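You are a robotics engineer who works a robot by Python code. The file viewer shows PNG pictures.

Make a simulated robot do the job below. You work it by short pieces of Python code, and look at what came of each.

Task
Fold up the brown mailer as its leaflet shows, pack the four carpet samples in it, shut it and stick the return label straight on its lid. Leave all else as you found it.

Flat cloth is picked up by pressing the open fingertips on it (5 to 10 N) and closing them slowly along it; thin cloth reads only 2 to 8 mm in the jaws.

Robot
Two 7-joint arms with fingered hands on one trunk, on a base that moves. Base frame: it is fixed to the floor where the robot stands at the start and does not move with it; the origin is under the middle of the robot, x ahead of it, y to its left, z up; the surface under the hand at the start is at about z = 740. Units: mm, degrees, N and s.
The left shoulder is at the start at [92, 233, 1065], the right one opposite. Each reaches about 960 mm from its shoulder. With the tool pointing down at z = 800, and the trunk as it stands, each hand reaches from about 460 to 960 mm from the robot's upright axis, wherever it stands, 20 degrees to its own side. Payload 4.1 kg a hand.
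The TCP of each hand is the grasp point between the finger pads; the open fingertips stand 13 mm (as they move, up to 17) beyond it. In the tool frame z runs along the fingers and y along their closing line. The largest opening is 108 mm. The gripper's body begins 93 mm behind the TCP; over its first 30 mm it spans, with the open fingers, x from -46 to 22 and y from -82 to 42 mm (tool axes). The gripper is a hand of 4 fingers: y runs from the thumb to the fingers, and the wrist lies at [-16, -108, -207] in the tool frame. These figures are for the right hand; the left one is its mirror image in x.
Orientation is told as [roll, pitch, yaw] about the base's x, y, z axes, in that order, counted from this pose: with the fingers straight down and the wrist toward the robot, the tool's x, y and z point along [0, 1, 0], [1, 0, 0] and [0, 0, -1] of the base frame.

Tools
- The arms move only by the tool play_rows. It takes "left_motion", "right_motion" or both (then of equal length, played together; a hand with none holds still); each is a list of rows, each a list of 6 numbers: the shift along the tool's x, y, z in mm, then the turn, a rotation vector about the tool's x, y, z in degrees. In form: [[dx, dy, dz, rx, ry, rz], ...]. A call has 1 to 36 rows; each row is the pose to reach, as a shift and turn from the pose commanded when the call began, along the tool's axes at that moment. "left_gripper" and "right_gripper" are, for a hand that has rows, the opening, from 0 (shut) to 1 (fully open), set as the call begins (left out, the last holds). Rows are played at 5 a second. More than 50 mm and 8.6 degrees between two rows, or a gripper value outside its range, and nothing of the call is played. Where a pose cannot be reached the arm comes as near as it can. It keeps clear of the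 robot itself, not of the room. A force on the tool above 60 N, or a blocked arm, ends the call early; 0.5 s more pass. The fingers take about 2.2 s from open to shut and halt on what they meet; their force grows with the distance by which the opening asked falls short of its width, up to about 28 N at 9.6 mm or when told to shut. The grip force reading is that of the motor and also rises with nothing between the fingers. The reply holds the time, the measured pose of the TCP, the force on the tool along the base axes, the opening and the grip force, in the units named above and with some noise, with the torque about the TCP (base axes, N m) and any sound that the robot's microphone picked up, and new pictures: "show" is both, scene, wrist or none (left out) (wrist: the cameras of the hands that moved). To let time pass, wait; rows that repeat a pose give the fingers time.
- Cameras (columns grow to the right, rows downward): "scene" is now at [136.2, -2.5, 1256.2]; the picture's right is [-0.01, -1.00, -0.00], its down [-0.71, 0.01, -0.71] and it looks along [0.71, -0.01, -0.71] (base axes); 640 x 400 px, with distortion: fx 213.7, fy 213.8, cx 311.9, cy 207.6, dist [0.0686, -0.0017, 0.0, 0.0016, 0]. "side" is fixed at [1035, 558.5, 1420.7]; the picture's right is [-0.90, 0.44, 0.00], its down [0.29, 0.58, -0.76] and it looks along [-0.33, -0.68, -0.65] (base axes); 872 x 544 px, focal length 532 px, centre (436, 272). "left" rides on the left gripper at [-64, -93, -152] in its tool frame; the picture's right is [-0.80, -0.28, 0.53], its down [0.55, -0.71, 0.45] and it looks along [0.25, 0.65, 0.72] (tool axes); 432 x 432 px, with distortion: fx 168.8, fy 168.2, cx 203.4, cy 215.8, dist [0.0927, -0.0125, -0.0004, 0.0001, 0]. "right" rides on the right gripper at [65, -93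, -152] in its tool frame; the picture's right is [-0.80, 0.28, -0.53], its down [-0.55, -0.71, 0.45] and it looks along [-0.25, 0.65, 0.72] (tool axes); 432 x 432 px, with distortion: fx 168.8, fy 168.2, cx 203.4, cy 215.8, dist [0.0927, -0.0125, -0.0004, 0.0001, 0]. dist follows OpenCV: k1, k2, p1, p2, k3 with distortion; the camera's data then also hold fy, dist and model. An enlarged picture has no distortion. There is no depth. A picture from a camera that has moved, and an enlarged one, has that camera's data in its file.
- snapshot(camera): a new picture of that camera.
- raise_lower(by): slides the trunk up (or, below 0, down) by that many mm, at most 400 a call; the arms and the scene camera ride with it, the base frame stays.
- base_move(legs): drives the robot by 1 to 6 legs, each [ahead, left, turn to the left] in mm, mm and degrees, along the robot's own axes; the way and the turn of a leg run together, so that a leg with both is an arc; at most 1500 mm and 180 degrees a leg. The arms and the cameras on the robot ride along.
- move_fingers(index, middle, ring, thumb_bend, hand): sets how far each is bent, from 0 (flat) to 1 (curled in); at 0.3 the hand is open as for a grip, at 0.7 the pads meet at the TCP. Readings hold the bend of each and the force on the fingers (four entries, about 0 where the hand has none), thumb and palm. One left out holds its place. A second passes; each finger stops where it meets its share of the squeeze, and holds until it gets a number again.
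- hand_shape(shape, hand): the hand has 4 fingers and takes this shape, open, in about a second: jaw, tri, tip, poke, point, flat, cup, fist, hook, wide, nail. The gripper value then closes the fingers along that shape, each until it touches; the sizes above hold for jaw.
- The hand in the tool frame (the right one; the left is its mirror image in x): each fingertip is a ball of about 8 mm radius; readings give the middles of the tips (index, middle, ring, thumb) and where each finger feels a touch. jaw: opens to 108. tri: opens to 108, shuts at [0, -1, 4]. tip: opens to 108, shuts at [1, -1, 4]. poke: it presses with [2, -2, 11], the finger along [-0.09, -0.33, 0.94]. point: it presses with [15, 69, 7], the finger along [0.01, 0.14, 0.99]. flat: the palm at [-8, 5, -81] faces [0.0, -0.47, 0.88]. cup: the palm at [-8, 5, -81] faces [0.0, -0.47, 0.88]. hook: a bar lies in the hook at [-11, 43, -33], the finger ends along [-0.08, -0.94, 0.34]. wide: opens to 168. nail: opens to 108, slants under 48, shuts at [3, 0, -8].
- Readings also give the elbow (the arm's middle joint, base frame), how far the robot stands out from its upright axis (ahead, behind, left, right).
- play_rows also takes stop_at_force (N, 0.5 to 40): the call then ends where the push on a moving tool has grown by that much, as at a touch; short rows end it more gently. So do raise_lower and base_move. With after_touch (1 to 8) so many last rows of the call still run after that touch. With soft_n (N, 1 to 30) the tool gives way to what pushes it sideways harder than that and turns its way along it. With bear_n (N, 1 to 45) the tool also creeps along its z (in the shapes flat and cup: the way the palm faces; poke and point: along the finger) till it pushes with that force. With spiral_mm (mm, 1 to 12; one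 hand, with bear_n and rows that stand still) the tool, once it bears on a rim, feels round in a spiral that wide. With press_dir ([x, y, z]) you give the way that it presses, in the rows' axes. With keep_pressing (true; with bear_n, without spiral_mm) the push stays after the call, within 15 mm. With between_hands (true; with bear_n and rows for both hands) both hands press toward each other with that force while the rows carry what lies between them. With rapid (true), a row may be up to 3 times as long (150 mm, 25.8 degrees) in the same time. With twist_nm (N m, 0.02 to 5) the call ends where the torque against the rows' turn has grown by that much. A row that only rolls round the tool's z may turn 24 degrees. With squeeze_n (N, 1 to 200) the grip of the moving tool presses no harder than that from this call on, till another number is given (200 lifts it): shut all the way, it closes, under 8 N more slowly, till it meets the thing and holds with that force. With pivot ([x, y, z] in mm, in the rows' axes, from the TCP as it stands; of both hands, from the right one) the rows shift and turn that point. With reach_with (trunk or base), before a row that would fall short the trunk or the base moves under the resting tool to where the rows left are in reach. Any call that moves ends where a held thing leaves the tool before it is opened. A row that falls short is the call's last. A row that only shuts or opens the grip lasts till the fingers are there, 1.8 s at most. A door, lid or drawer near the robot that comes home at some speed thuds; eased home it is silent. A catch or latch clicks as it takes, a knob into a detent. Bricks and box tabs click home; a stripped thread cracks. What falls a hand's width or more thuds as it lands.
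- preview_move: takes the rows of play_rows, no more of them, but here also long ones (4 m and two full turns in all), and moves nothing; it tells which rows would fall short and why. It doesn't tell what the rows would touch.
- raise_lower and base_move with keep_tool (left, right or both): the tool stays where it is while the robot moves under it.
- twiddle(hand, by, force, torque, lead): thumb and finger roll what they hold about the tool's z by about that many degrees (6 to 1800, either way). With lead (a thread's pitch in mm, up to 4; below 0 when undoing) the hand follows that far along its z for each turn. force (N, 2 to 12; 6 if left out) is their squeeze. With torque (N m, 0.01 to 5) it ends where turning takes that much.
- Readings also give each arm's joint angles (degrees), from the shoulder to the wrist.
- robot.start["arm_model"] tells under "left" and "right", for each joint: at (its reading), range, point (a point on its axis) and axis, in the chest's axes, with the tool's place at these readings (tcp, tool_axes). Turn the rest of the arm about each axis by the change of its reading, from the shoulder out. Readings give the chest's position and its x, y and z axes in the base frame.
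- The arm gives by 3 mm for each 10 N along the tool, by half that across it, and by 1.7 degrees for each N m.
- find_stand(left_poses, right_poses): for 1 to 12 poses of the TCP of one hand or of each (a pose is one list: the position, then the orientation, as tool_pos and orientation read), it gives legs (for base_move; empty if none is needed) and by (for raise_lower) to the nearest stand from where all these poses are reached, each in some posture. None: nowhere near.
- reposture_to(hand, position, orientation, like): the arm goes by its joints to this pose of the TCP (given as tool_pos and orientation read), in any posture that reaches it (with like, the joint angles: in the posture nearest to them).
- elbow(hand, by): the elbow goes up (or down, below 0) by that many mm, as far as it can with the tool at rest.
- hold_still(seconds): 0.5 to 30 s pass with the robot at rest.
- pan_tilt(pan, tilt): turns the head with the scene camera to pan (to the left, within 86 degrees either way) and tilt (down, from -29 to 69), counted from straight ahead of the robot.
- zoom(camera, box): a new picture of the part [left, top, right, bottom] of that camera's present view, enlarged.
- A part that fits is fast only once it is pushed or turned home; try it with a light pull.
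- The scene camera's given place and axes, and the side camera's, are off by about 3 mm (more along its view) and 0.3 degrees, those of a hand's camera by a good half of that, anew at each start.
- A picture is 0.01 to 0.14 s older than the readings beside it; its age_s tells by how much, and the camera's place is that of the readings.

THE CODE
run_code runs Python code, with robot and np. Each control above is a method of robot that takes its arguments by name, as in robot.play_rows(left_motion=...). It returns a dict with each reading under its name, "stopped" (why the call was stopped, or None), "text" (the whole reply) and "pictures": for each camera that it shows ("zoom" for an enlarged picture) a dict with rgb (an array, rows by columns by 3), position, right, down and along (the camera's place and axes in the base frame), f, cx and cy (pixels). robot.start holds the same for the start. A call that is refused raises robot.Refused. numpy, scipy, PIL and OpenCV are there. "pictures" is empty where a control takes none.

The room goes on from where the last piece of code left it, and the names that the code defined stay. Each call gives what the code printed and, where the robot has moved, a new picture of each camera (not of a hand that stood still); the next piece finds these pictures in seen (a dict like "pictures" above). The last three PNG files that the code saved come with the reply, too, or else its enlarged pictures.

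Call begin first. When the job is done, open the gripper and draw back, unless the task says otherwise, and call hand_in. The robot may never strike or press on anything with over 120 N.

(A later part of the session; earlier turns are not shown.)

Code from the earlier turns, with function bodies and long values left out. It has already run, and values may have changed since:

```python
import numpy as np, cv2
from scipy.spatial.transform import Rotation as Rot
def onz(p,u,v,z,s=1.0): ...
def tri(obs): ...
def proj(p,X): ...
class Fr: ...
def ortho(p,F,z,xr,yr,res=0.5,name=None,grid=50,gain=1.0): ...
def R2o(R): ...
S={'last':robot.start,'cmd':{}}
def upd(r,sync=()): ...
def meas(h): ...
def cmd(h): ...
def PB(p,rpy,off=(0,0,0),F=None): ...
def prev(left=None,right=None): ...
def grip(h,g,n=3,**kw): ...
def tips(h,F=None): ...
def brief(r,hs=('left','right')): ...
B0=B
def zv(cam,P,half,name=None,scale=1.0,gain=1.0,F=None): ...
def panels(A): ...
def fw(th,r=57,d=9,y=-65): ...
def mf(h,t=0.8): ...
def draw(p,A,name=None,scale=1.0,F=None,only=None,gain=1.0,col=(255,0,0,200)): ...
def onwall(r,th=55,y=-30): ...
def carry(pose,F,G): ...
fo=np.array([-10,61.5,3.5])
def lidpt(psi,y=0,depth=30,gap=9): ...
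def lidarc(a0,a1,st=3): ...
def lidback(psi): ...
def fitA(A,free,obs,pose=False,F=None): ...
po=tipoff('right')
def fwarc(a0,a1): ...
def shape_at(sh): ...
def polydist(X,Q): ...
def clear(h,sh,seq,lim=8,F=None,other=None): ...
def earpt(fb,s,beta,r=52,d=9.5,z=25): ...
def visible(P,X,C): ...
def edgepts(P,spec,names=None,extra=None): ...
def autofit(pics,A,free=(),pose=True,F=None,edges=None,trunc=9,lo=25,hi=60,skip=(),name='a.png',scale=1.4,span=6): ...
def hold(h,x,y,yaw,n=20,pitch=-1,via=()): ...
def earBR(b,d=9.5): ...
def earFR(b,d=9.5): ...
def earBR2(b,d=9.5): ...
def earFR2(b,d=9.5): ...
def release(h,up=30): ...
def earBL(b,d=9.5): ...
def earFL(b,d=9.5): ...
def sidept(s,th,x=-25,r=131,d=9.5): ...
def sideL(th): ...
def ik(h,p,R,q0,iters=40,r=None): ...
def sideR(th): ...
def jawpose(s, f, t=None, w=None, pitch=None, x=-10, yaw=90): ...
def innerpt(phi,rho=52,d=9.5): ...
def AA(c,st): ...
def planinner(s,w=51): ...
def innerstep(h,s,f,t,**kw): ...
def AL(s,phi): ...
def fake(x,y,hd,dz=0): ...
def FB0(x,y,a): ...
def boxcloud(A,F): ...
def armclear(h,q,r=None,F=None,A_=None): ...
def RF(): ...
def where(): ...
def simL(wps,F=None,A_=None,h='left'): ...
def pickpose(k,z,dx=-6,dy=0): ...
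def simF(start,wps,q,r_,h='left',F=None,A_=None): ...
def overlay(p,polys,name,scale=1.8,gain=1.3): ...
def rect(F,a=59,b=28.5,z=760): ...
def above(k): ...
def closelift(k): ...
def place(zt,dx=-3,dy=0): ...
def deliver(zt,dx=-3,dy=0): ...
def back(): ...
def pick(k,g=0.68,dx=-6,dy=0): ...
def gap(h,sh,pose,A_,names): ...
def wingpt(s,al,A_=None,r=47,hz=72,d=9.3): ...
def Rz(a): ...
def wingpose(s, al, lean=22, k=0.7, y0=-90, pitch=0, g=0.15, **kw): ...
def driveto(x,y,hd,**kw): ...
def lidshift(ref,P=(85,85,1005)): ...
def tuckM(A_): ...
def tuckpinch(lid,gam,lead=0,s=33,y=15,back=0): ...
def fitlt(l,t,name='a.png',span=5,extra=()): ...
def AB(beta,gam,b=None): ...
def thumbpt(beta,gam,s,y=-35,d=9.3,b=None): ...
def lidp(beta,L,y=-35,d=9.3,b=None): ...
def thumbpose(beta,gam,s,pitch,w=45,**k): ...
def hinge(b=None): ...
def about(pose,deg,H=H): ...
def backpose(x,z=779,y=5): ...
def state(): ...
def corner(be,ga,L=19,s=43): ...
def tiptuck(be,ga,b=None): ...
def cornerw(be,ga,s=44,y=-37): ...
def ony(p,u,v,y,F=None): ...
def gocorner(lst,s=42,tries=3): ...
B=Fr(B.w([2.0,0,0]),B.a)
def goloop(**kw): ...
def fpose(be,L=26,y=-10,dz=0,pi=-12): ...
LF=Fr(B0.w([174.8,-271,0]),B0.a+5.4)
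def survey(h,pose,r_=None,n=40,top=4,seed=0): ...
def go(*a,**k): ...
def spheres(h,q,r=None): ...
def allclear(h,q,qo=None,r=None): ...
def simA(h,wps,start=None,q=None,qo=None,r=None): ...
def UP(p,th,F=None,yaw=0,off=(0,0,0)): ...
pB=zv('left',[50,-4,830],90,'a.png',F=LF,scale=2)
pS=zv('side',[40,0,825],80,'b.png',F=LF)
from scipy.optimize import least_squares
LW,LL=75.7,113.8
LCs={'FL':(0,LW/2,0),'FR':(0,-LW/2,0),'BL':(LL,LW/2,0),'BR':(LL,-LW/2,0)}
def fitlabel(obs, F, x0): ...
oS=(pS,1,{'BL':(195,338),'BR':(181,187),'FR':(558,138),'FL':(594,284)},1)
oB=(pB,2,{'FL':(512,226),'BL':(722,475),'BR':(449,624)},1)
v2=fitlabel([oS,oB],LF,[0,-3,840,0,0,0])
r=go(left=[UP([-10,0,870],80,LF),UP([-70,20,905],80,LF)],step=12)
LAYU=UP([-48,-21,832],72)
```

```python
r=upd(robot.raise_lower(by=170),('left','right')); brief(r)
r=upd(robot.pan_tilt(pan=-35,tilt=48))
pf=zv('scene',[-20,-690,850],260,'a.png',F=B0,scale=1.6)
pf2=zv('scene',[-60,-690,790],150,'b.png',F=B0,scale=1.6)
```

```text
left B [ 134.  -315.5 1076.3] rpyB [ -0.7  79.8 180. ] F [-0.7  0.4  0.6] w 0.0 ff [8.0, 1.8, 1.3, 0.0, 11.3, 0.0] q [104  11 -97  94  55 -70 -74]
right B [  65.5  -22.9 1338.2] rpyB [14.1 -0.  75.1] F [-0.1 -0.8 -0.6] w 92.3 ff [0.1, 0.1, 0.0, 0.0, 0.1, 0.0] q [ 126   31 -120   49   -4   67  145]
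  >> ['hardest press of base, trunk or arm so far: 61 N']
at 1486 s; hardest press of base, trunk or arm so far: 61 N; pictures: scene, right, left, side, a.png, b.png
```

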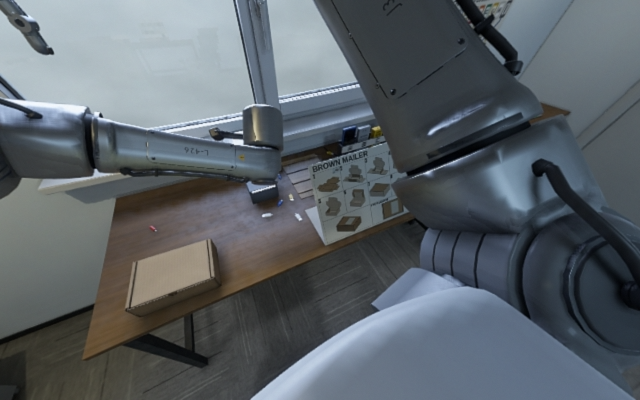

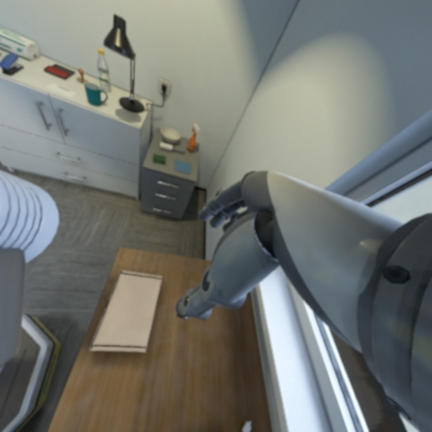

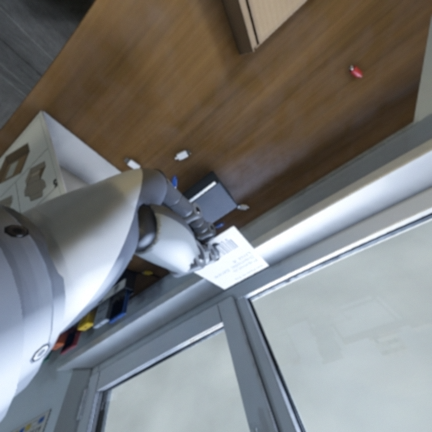

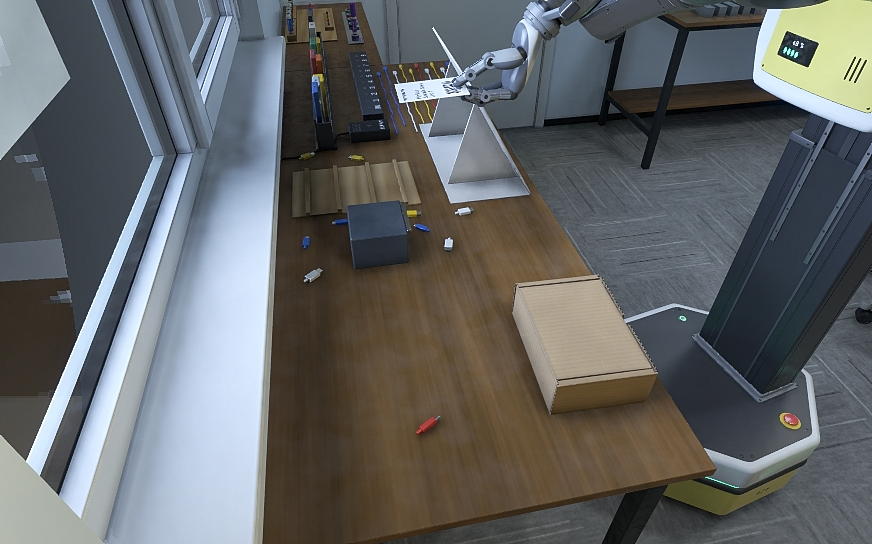

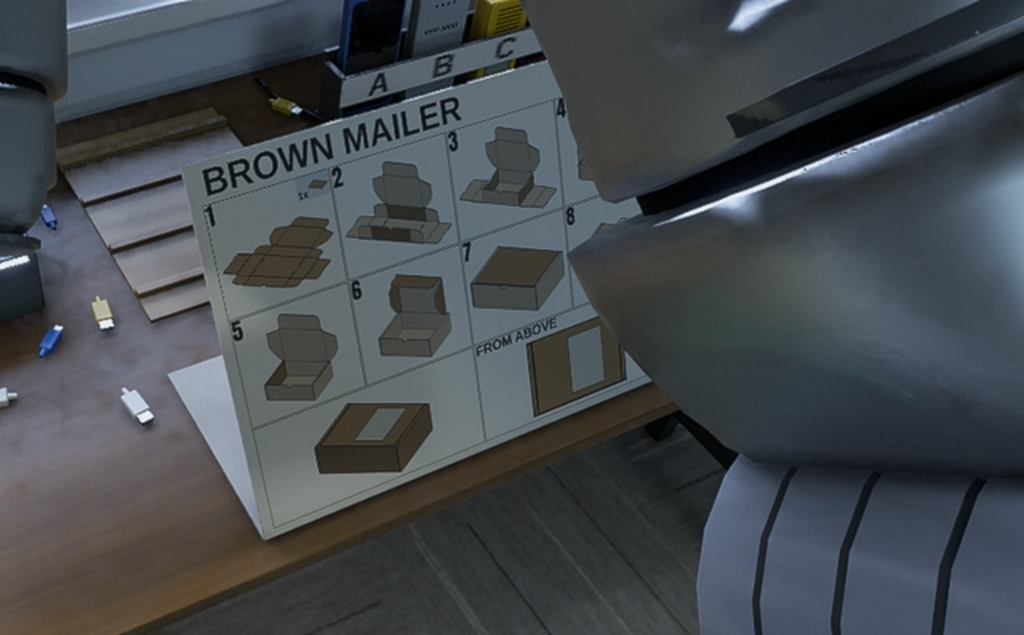

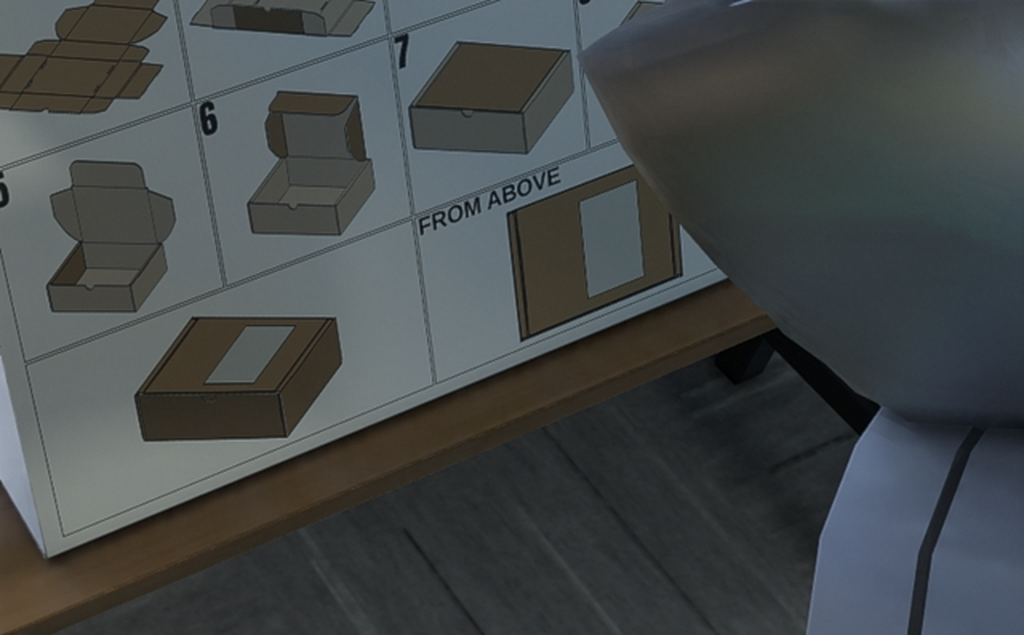

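```python
r=upd(robot.pan_tilt(pan=10,tilt=52))
pbx=zv('side',[0,0,811],135)
im=ortho(pbx,B,811.5,(-100,100),(-135,135),res=0.25,name='a.png',grid=20)
pbs=zv('scene',[0,0,811],150); ortho(pbs,B,811.5,(-100,100),(-135,135),res=0.25,name='b.png',grid=20,gain=1.3)
wC=[UP([60,-220,1000],80),UP([-20,-80,930],78),UP([-48,-21,880],74)]
simA('left',wC+[LAYU]); print(prev(left=wC+[LAYU])[:300])
```

```text
simA left [  76   44 -123  126    9  -65  -58] err 0.6 lim 12 {'table': 78, 'leaf': 143, 'box': 37, 'disp': 262, 'arm': 130}
every row is in reach
left fingertips at the last pose, as now bent (base frame): [[528.0, 138.0, 826.0], [522.0, 119.0, 825.0], [514.0, 104.0, 827.0], [527.0, 129.0, 837.0]]
at 1488 s; hardest press of base, trunk or arm so far: 61 N; pictures: scene, side, a.png, b.png
```

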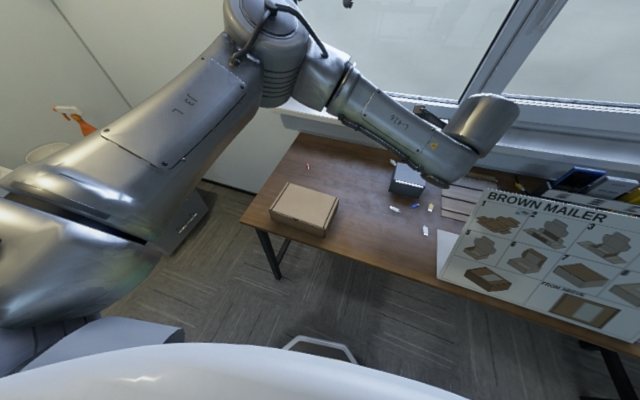

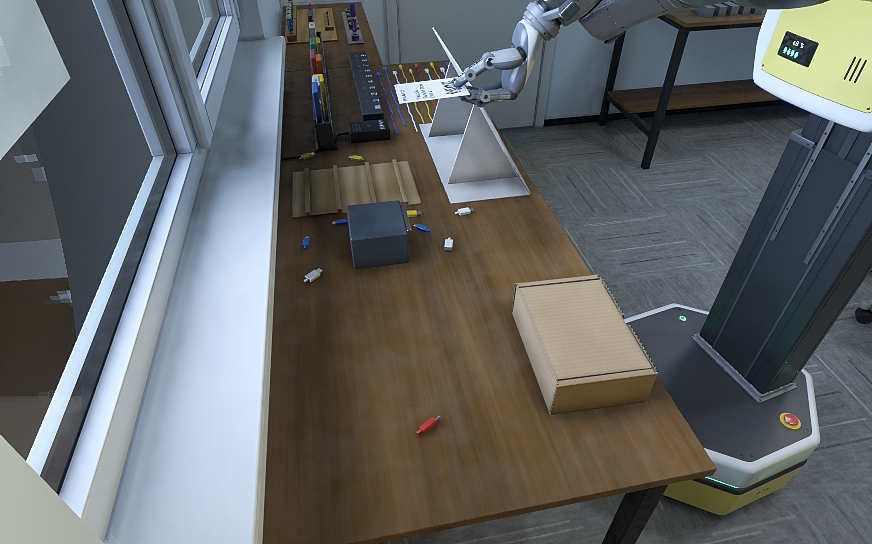

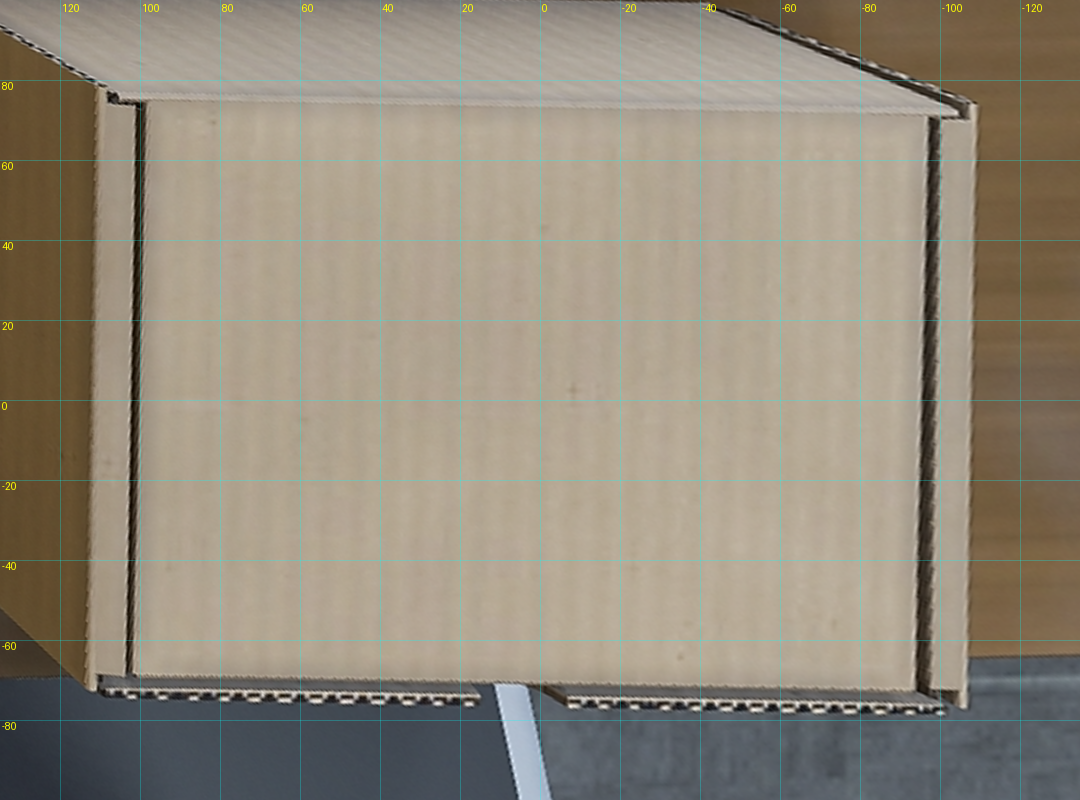

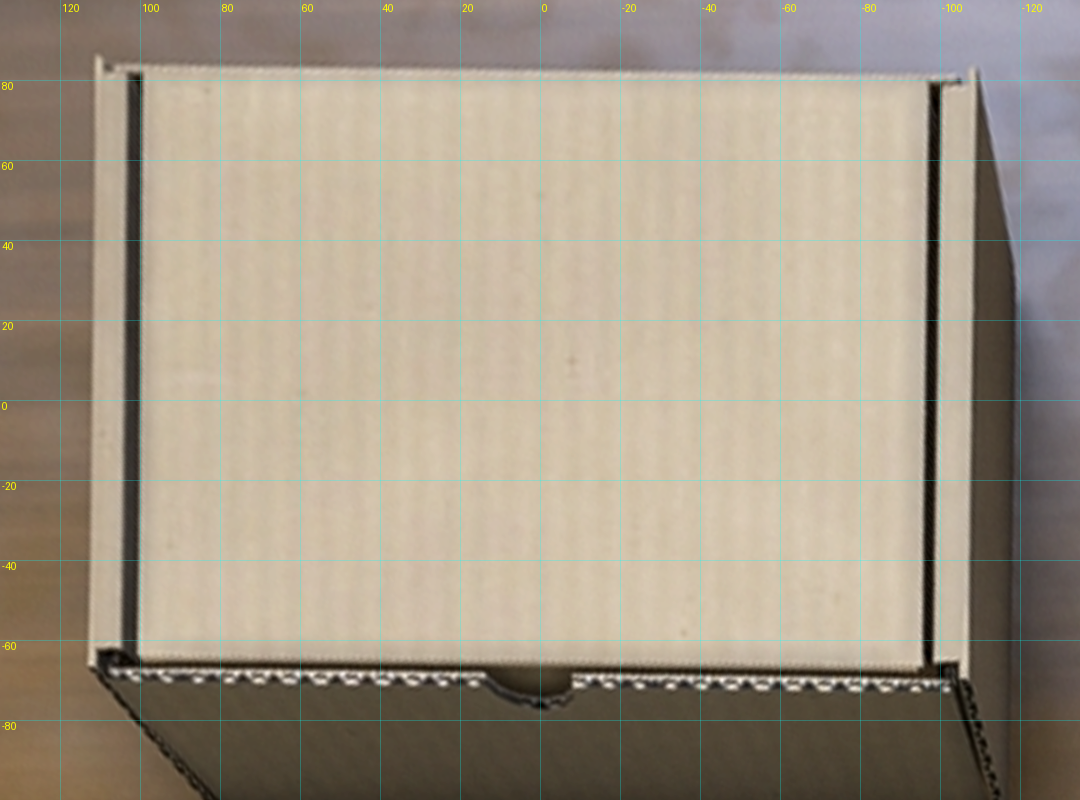

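```python
B=Fr(B.w([0.3,2.0,0]),B.a-1.15); print(B0.l(B.o),B.a-B0.a)
wC=[UP([60,-220,1000],80),UP([-20,-80,930],78),UP([-48,-21,875],73,yaw=1.4)]
for x in wC:
    r=go(left=[x],step=20,astep=4,quiet=True); qq=np.array(S['last']['left_joint angles']); print(np.round(qq),allclear('left',qq),r['stopped'],r['left_finger forces'])
    assert not r['stopped']
r=upd(robot.hold_still(seconds=0.6))
pS=zv('side',[0,-21,850],90,'a.png')
pB=zv('left',[10,-21,850],110,'b.png',scale=2)
```

```text
[-57.7  48.2   0. ] 3.75
[  96.   24. -105.  117.   37.  -74.  -61.] {'table': 236, 'leaf': 221, 'box': 201, 'disp': 273, 'arm': 177} None [8.3, 1.7, 1.9, 0.1, 11.8, 0.0]
[  85.   41. -118.  132.   16.  -74.  -57.] {'table': 165, 'leaf': 367, 'box': 101, 'disp': 344, 'arm': 282} None [8.3, 1.3, 1.9, 0.1, 11.5, 0.0]
[  80.   47. -122.  131.   11.  -68.  -58.] {'table': 117, 'leaf': 422, 'box': 67, 'disp': 380, 'arm': 333} None [7.5, 1.6, 1.3, 0.0, 10.3, 0.1]
at 1495 s; hardest press of base, trunk or arm so far: 61 N; pictures: scene, left, side, a.png, b.png
```

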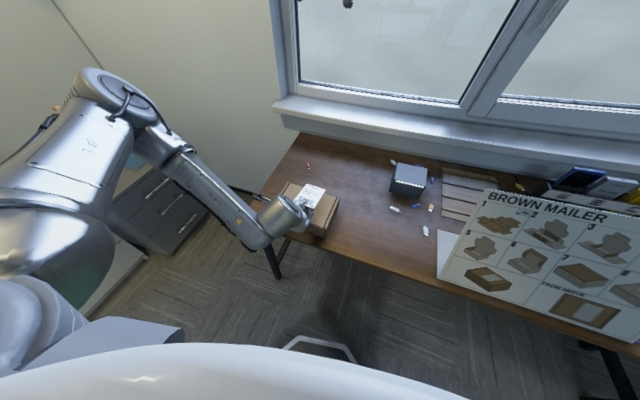

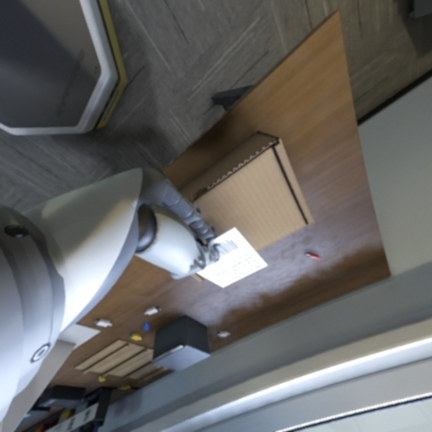

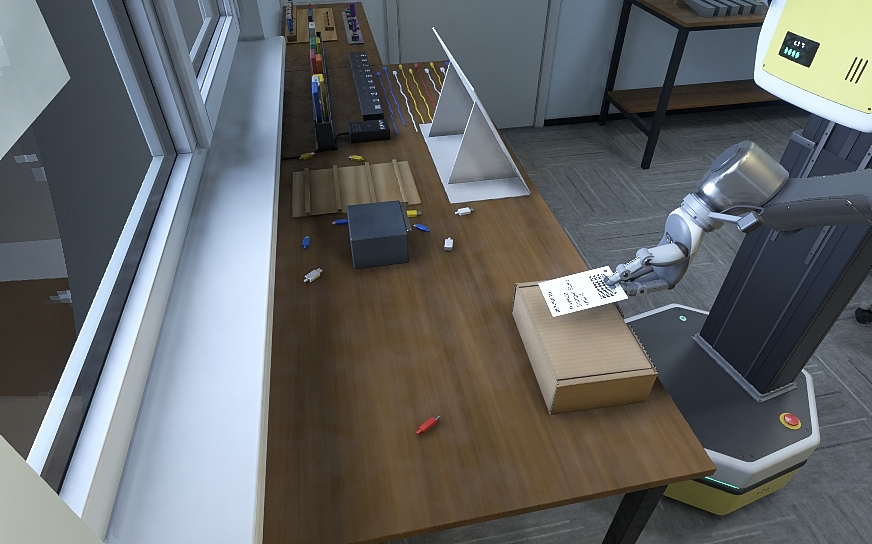

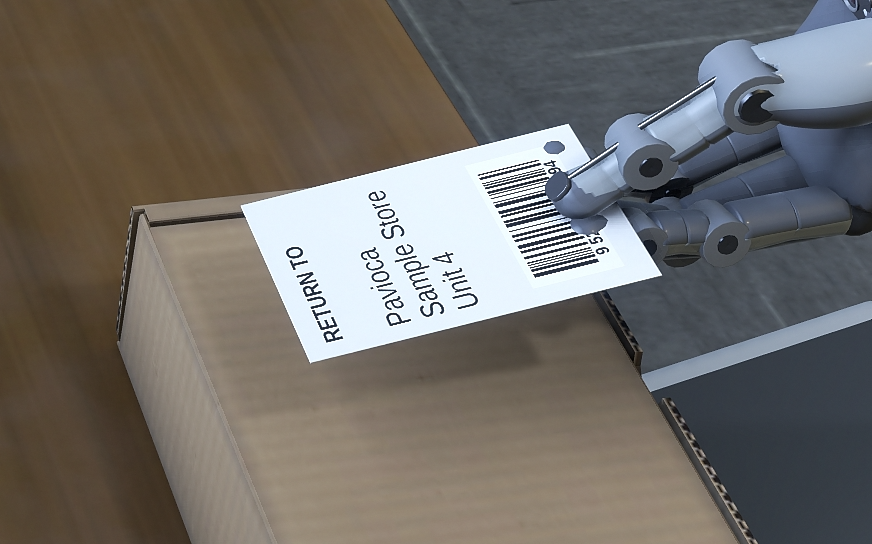

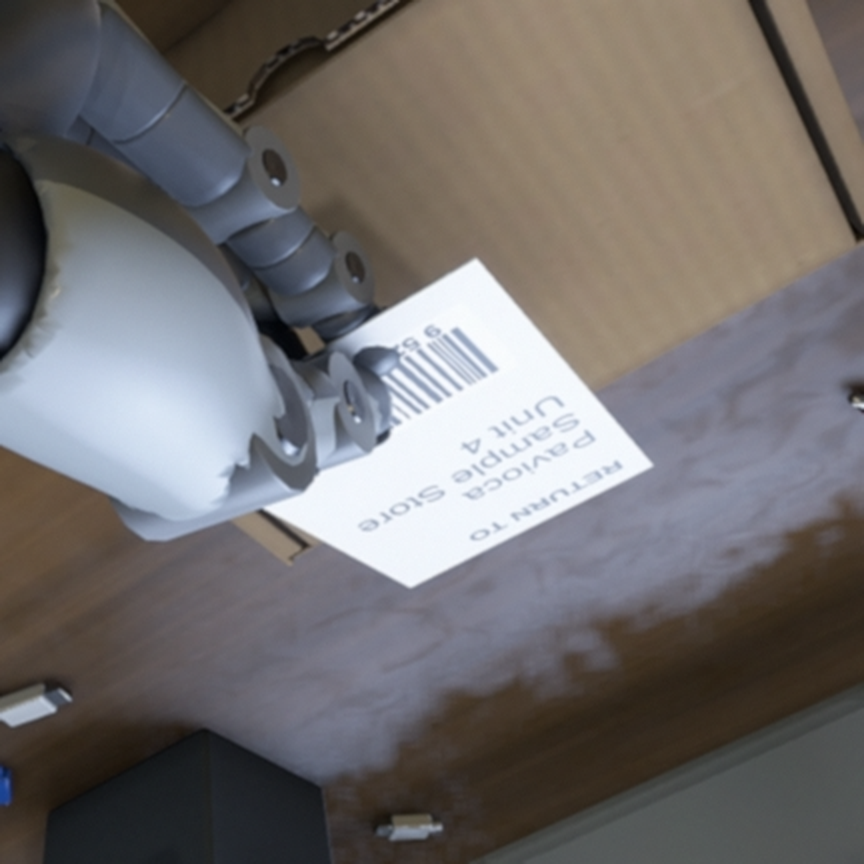

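```python
oS=(pS,1,{'BL':(310,363),'BR':(241,204),'FR':(569,124),'FL':(662,275)},1)
oB=(pB,2,{'FL':(476,257),'BL':(653,466),'BR':(411,588)},1)
v1=fitlabel([oS],B,[-55,-21,875,0,10,0]); v2=fitlabel([oS,oB],B,v1); v3=fitlabel([oB],B,v2)
print(B.l(meas('left')[0]),tips('left').round(1),S['last'].get('left_touch'))
print(po,fo)
```

```text
label [-55.  -19.  877.3   0.1  11.4  -0.6] rms 0.16
label [-56.  -19.7 875.6  -0.1  12.1  -0.3] rms 1.28
label [-54.7 -18.6 871.6   0.4  11.2  -0.5] rms 0.0
[-47.5 -20.3 872.4] [[-45.   -9.9 868.3]
 [-45.1 -30.2 866.1]
 [-48.8 -48.5 867.4]
 [-43.5 -19.  880.1]] [[-10.1, -2.3, 4.7], [10.1, -0.4, 3.5], [28.4, -0.9, -0.6], [-0.8, -1.7, 2.8]]
[14.6 68.2  0.2] [-10.   61.5   3.5]
at 1495 s; hardest press of base, trunk or arm so far: 61 N; pictures: none, as the robot has not moved
```

```python
pz=zv('side',[-75,-10,865],45,'a.png',gain=1.3)
for n,uv in [('DIP',(650,246)),('PIP',(728,245))]:
    for y in (-2,0,2): print(n,ony(pS,*uv,y).round(1))
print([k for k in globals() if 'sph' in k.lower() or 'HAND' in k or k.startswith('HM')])
```

```text
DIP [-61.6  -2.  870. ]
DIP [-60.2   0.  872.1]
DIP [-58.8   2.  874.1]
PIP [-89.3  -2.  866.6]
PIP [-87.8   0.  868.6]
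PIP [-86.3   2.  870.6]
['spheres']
at 1495 s; hardest press of base, trunk or arm so far: 61 N; pictures: a.png
```

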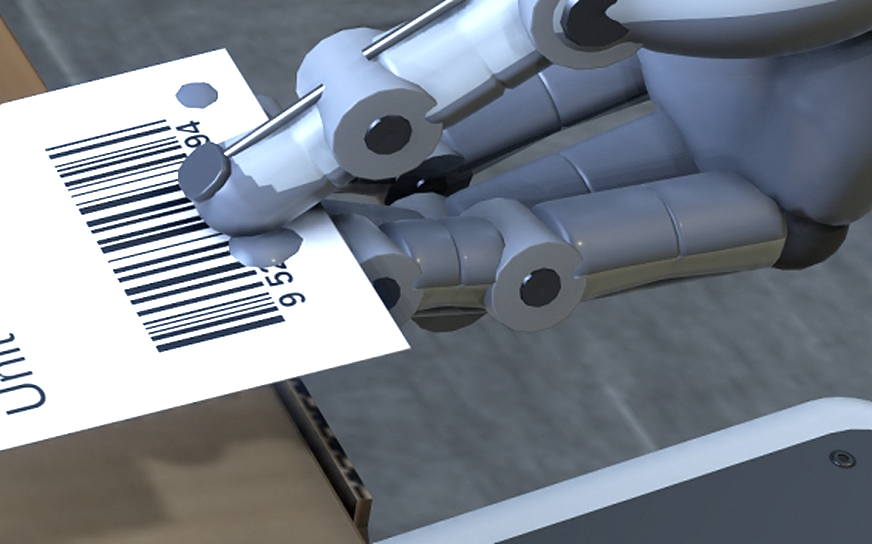

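```python
for n,a,b in [('DIP',(652,246),(356,267)),('PIP',(728,245),(274,166))]:
    X,res=tri([(pS,*a,1),(pB,*b,2)]); print(n,B.l(X).round(1),res)
for y in (-20,-25,-30): print(ony(pz,448,331,y).round(1))
pc=zv('scene',[-60,-20,850],80,'a.png',scale=1.4,gain=1.3)
pr=zv('right',[-40,-20,850],110,'b.png',scale=2)
print(S['last']['left_bend'])
```

```text
DIP [-63.3  -1.6 868.5] [1.5, 1.5]
PIP [-89.8  -0.9 866. ] [1.3, 1.3]
[-88.  -20.  840.4]
[-91.6 -25.  835.2]
[-95.2 -30.  830.1]
[0.7, 0.71, 0.71, 0.69]
at 1495 s; hardest press of base, trunk or arm so far: 61 N; pictures: a.png, b.png
```

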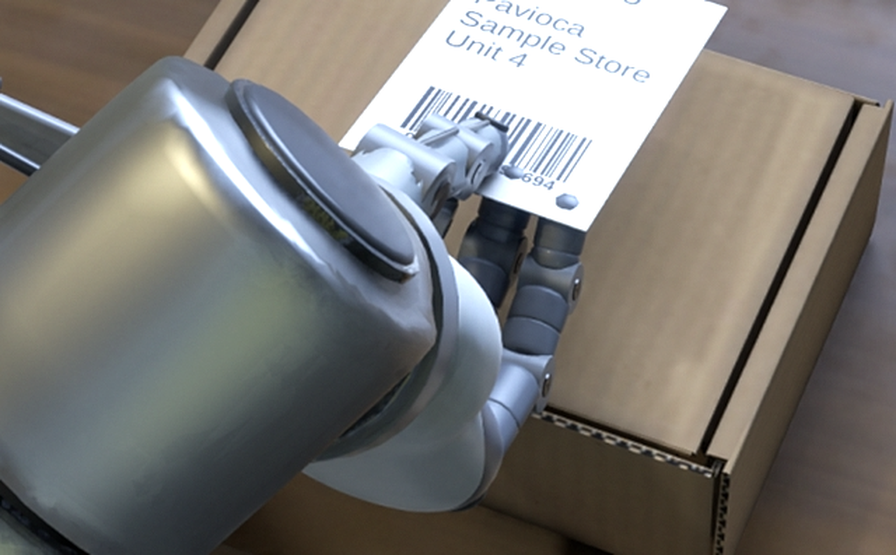

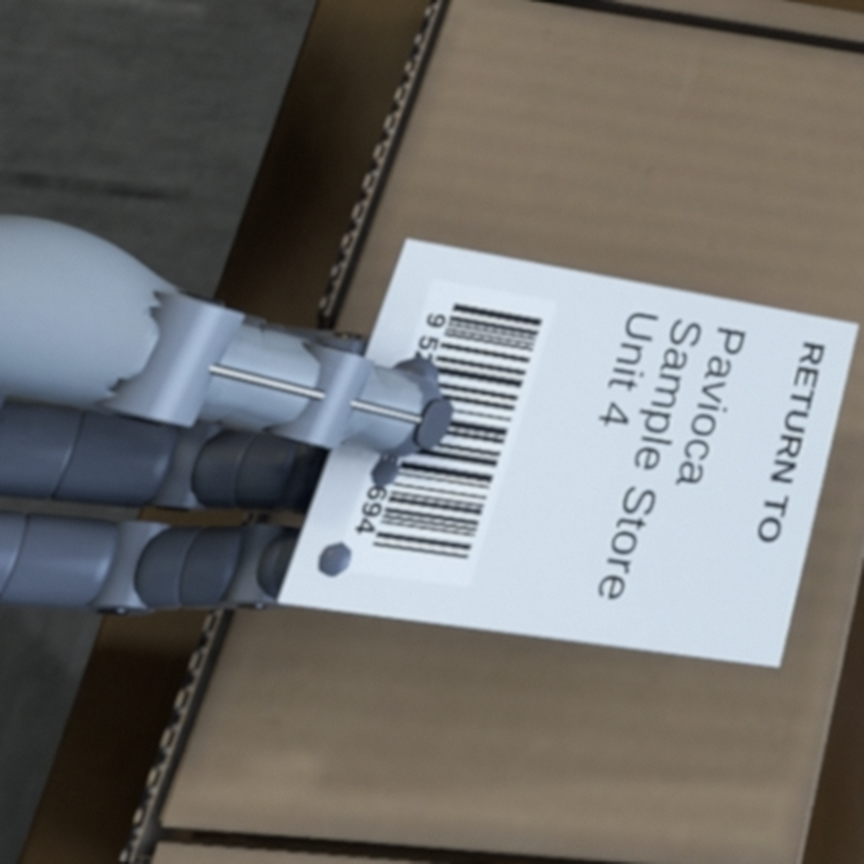

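```python
r=upd(robot.hand_shape(shape='poke',hand='right')); tr=np.array(r['right_fingertips']); print(tr)
pk_off=tuple(tr[0])
def RP(x,y,z,rpy=(8,-8,80)): return PB([x,y,z],list(rpy),off=pk_off)
wP=[RP(70,-30,1100),RP(60,-21,920)]
simA('right',wP+[RP(47,-21,820)]); print(prev(right=wP+[RP(47,-21,820),RP(-45,-50,815),RP(-45,10,815)])[:300])
```

```text
[[  2.    3.8   4.1]
 [-10.2  -2.5 -49.8]
 [-26.7  -7.9 -54.6]
 [  7.3  -0.9 -44.7]]
simA right [  78   27 -109   67  -18   17  113] err 0.0 lim 29 {'table': 126, 'leaf': 120, 'box': 57, 'disp': 149, 'arm': 98}
every row is in reach
right fingertips at the last pose, as now bent (base frame): [[534.0, 161.0, 815.0], [545.0, 140.0, 866.0], [558.0, 128.0, 867.0], [531.0, 151.0, 863.0]]
at 1497 s; hardest press of base, trunk or arm so far: 61 N; pictures: scene, right, side
```

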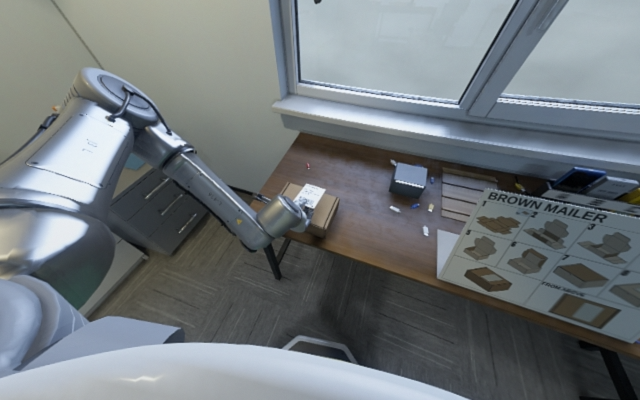

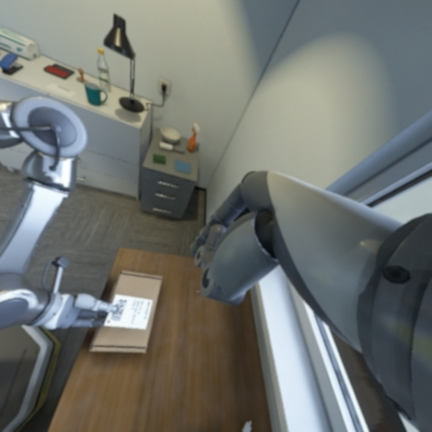

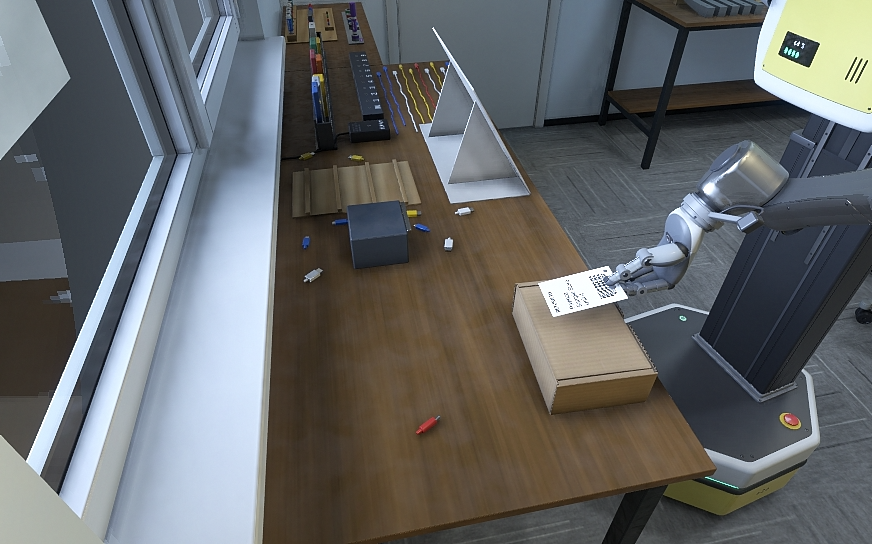

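```python
r=go(right=wP,step=30); print(allclear('right',S['last']['right_joint angles']))
pc_,Rc_=cmd('left'); print(B.l(pc_),B.l(meas('left')[0]))
# label frame (origin: middle of far edge) relative to the commanded hand pose
Rl=B.R@Rot.from_euler('xyz',[0,11.5,-0.5],degrees=True).as_matrix(); ol=B.w([-56.2,-20.8,875.2])+Rl@np.array([LL,0,0])
REL=(Rl.T@(pc_-ol),Rl.T@Rc_)
def labpose(x,y,z,tilt,yaw=0,roll=0):
    R=B.R@Rot.from_euler('xyz',[roll,tilt,yaw],degrees=True).as_matrix(); return (B.w([x,y,z])+R@REL[0],R@REL[1])
w=[labpose(57.4,-21,835,17),labpose(57.4,-21,822,17)]
print(B.l(w[1][0])); simA('left',w)
r=go(left=w,step=5,astep=2,stop_at_force=4)
r=upd(robot.hold_still(seconds=0.6))
pS=zv('side',[-10,-21,830],85,'a.png')
pB=zv('left',[10,-21,830],110,'b.png',scale=2)
pR=zv('right',[0,-21,830],110,'c.png',scale=2)
```

```text
right B [ 61.1 -25.2 923.8] rpyB [ 8.  -7.8 80. ] F [ 0.9  0.2 -0.6] w 0.0 ff [0.1, 0.0, 0.0, 0.1, 0.0, 0.0] q [  90   32 -112   74  -18   20  120]
  >> ['hardest press of base, trunk or arm so far: 61 N']
{'table': 230, 'leaf': 170, 'box': 160, 'disp': 226, 'arm': 98}
[-48. -21. 875.] [-47.5 -20.6 872.4]
[-43.3 -21.1 854.3]
simA left [  81   46 -122  128   19  -62  -61] err 0.2 lim 14 {'table': 106, 'leaf': 408, 'box': 52, 'disp': 370, 'arm': 71}
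left B [-41.3 -22.8 854.3] rpyB [  -0.4   67.6 -178.8] F [ 0.5 -0.   0.5] w 0.0 ff [8.9, 1.5, 1.6, 0.0, 12.2, 0.1] q [  81   46 -122  128   19  -63  -61]
  >> ['hardest press of base, trunk or arm so far: 61 N']
at 1503 s; hardest press of base, trunk or arm so far: 61 N; pictures: scene, right, left, side, a.png, b.png, c.png
```

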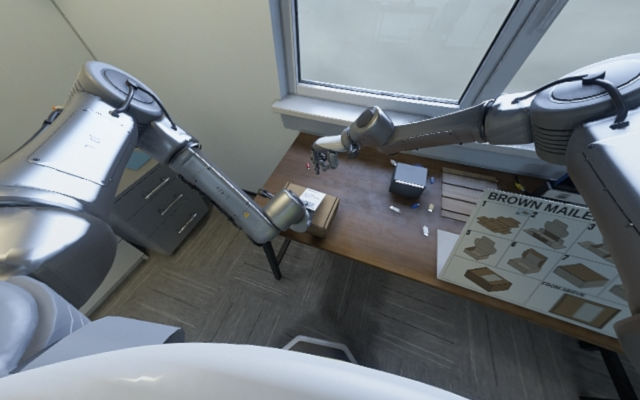

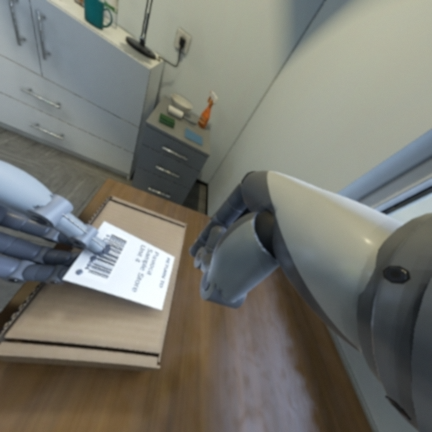

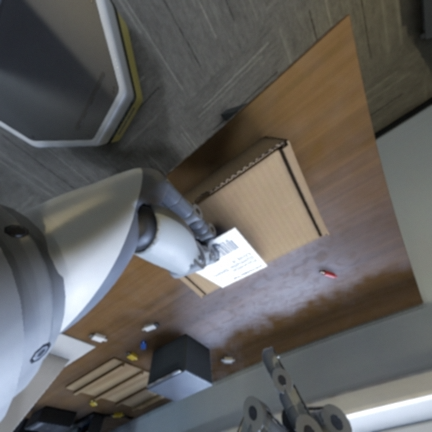

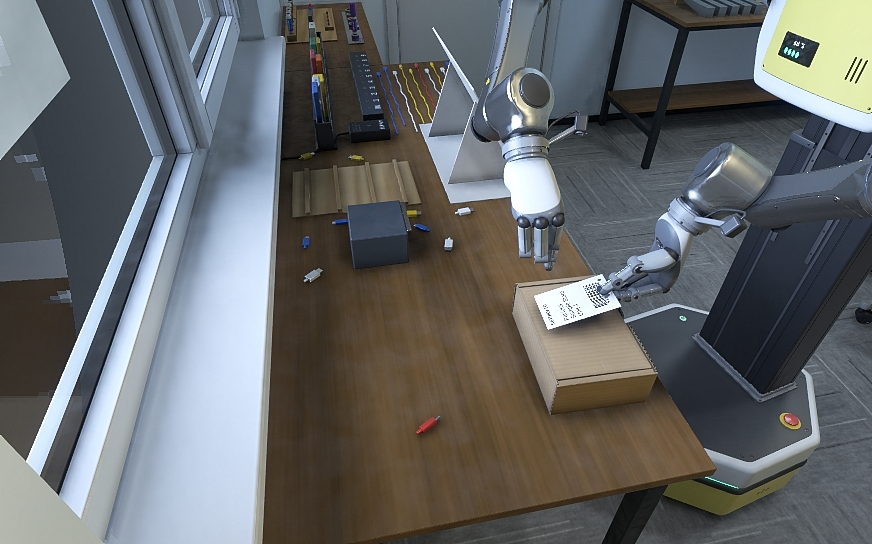

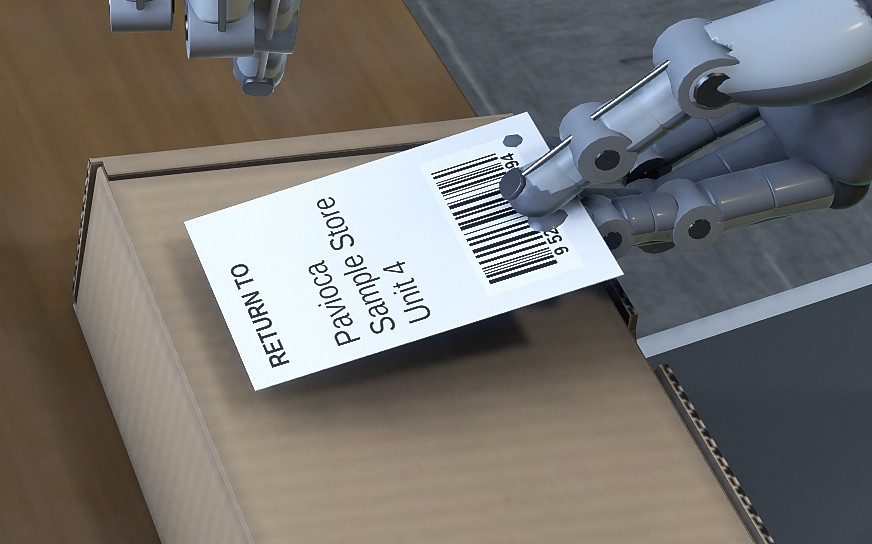

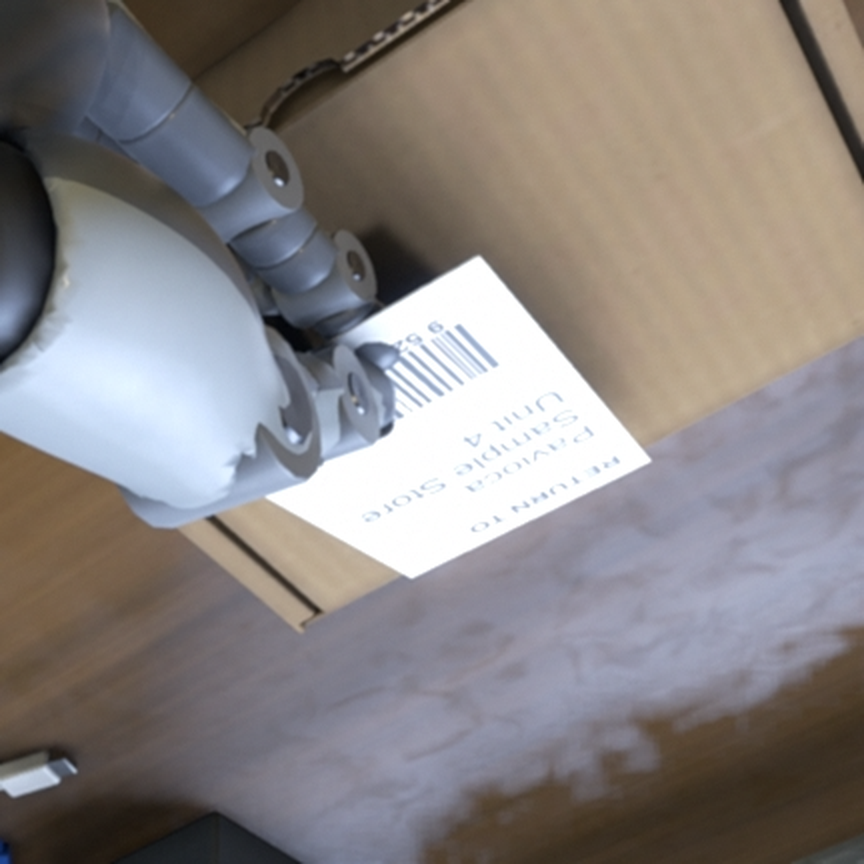

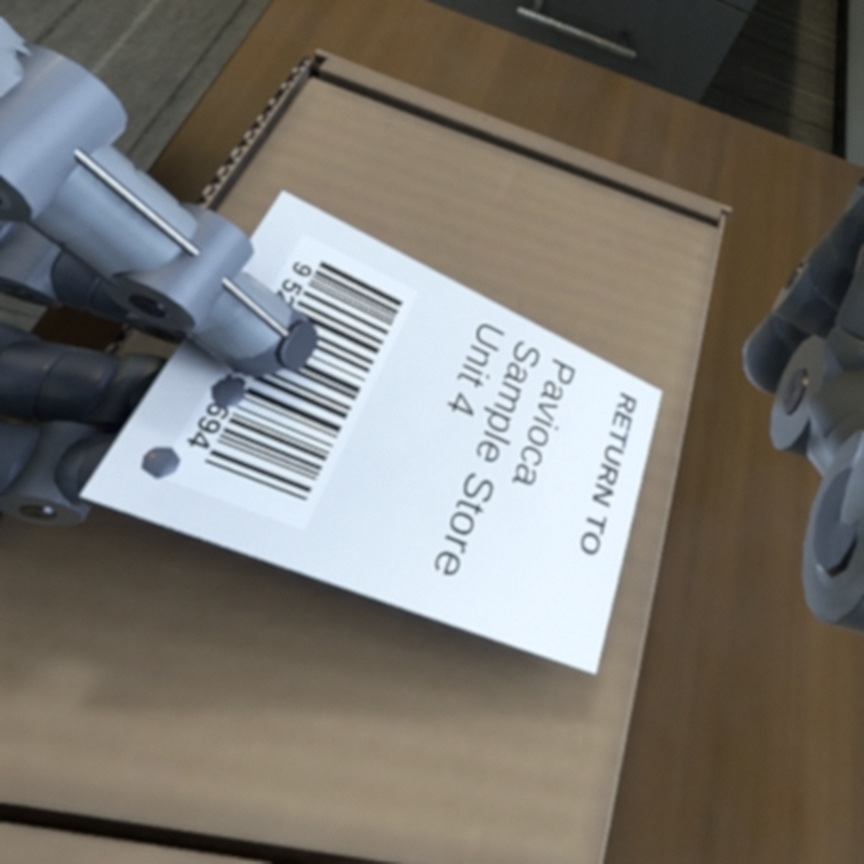

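```python
oS=(pS,1,{'BL':(255,390),'BR':(184,222),'FR':(527,112),'FL':(623,274)},1)
oR=(pR,2,{'FL':(283,190),'BL':(662,392),'BR':(597,674),'FR':(80,496)},1)
def far(v): return (v[:3]+Rot.from_euler('xyz',v[3:],degrees=True).apply([LL,0,0])).round(1)
v1=fitlabel([oS],B,[-52,-21,855,0,17,0]); v2=fitlabel([oR],B,v1); v3=fitlabel([oS,oR],B,v1)
print(far(v1),far(v2),far(v3))
print('lid corners right cam',B.l(onz(pR,314,76,811.5,2)).round(1),B.l(onz(pR,718,224,811.5,2)).round(1))
print('lid BR side cam',B.l(onz(pS,108,181,811.5)).round(1))
ortho(pR,B,811.5,(-100,100),(-135,135),res=0.25,name='a.png',grid=20);
```

```text
label [-49.1 -20.9 859.2   0.7  17.   -0.5] rms 0.03
label [-50.  -23.1 859.7   1.2  17.4   0. ] rms 0.07
label [-50.1 -22.4 857.9   1.   16.8  -0.3] rms 0.31
[ 59.7 -21.8 825.9] [ 58.6 -23.1 825.7] [ 58.8 -22.9 825. ]
lid corners right cam [-72.7  94.5 811.5] [ 69.5  96.4 811.5]
lid BR side cam [ 72.7 -97.3 811.5]
at 1503 s; hardest press of base, trunk or arm so far: 61 N; pictures: a.png
```

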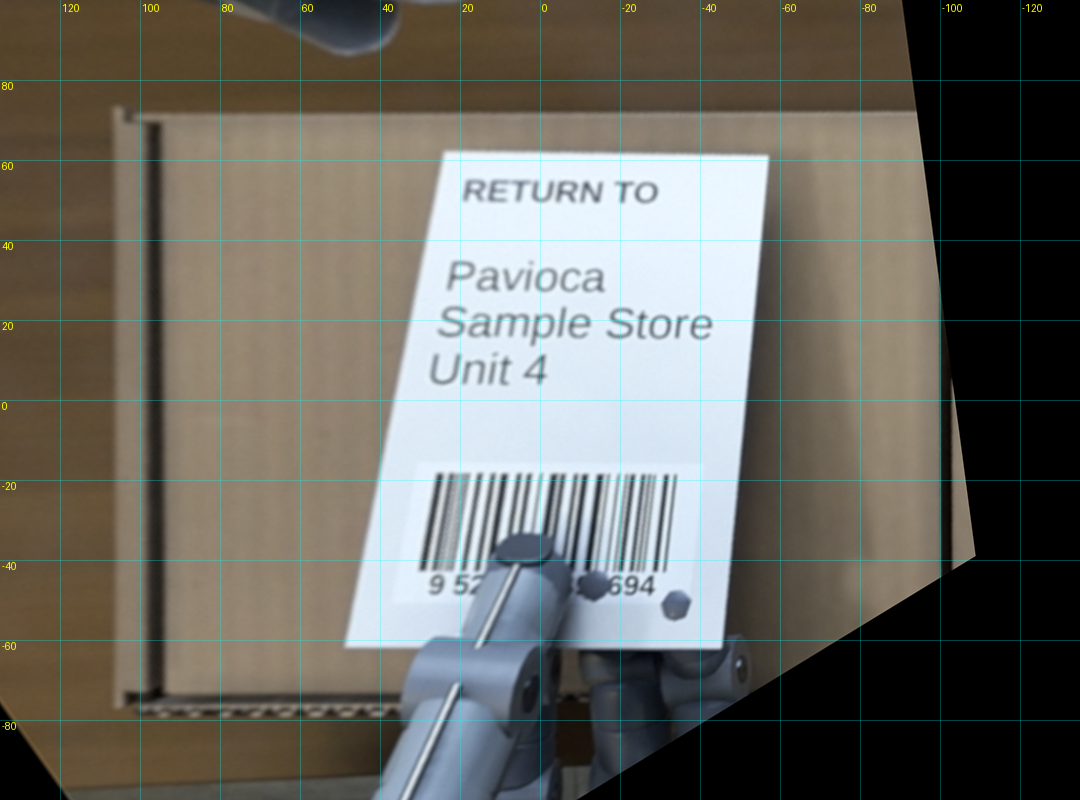

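```python
r=go(left=[labpose(55,-21,818,17,0.3,-0.8),labpose(55,-21,809.5,17,0.3,-0.8)],step=2,astep=1,stop_at_force=3.5)
print(mf('left'),S['last']['left_finger forces'],S['last'].get('left_touch'))
pS=zv('side',[-10,-21,820],85,'a.png')
pR=zv('right',[0,-21,820],110,'c.png',scale=2)
```

```text
left B [-44.2 -23.4 841.1] rpyB [   2.4   67.8 -175.7] F [-0.  -0.3 -0.2] w 0.0 ff [7.9, 1.8, 1.6, 0.1, 11.3, 0.1] q [  79   46 -122  127   16  -62  -60]
  >> ['hardest press of base, trunk or arm so far: 61 N']
[0.1 0.  0.1] [8.0, 1.6, 1.6, 0.1, 11.4, 0.0] [[-9.0, -1.9, 4.4], [10.2, -0.6, 3.0], [26.7, -1.0, -1.1], [-1.1, -2.3, 2.7]]
at 1506 s; hardest press of base, trunk or arm so far: 61 N; pictures: scene, left, side, a.png, c.png
```

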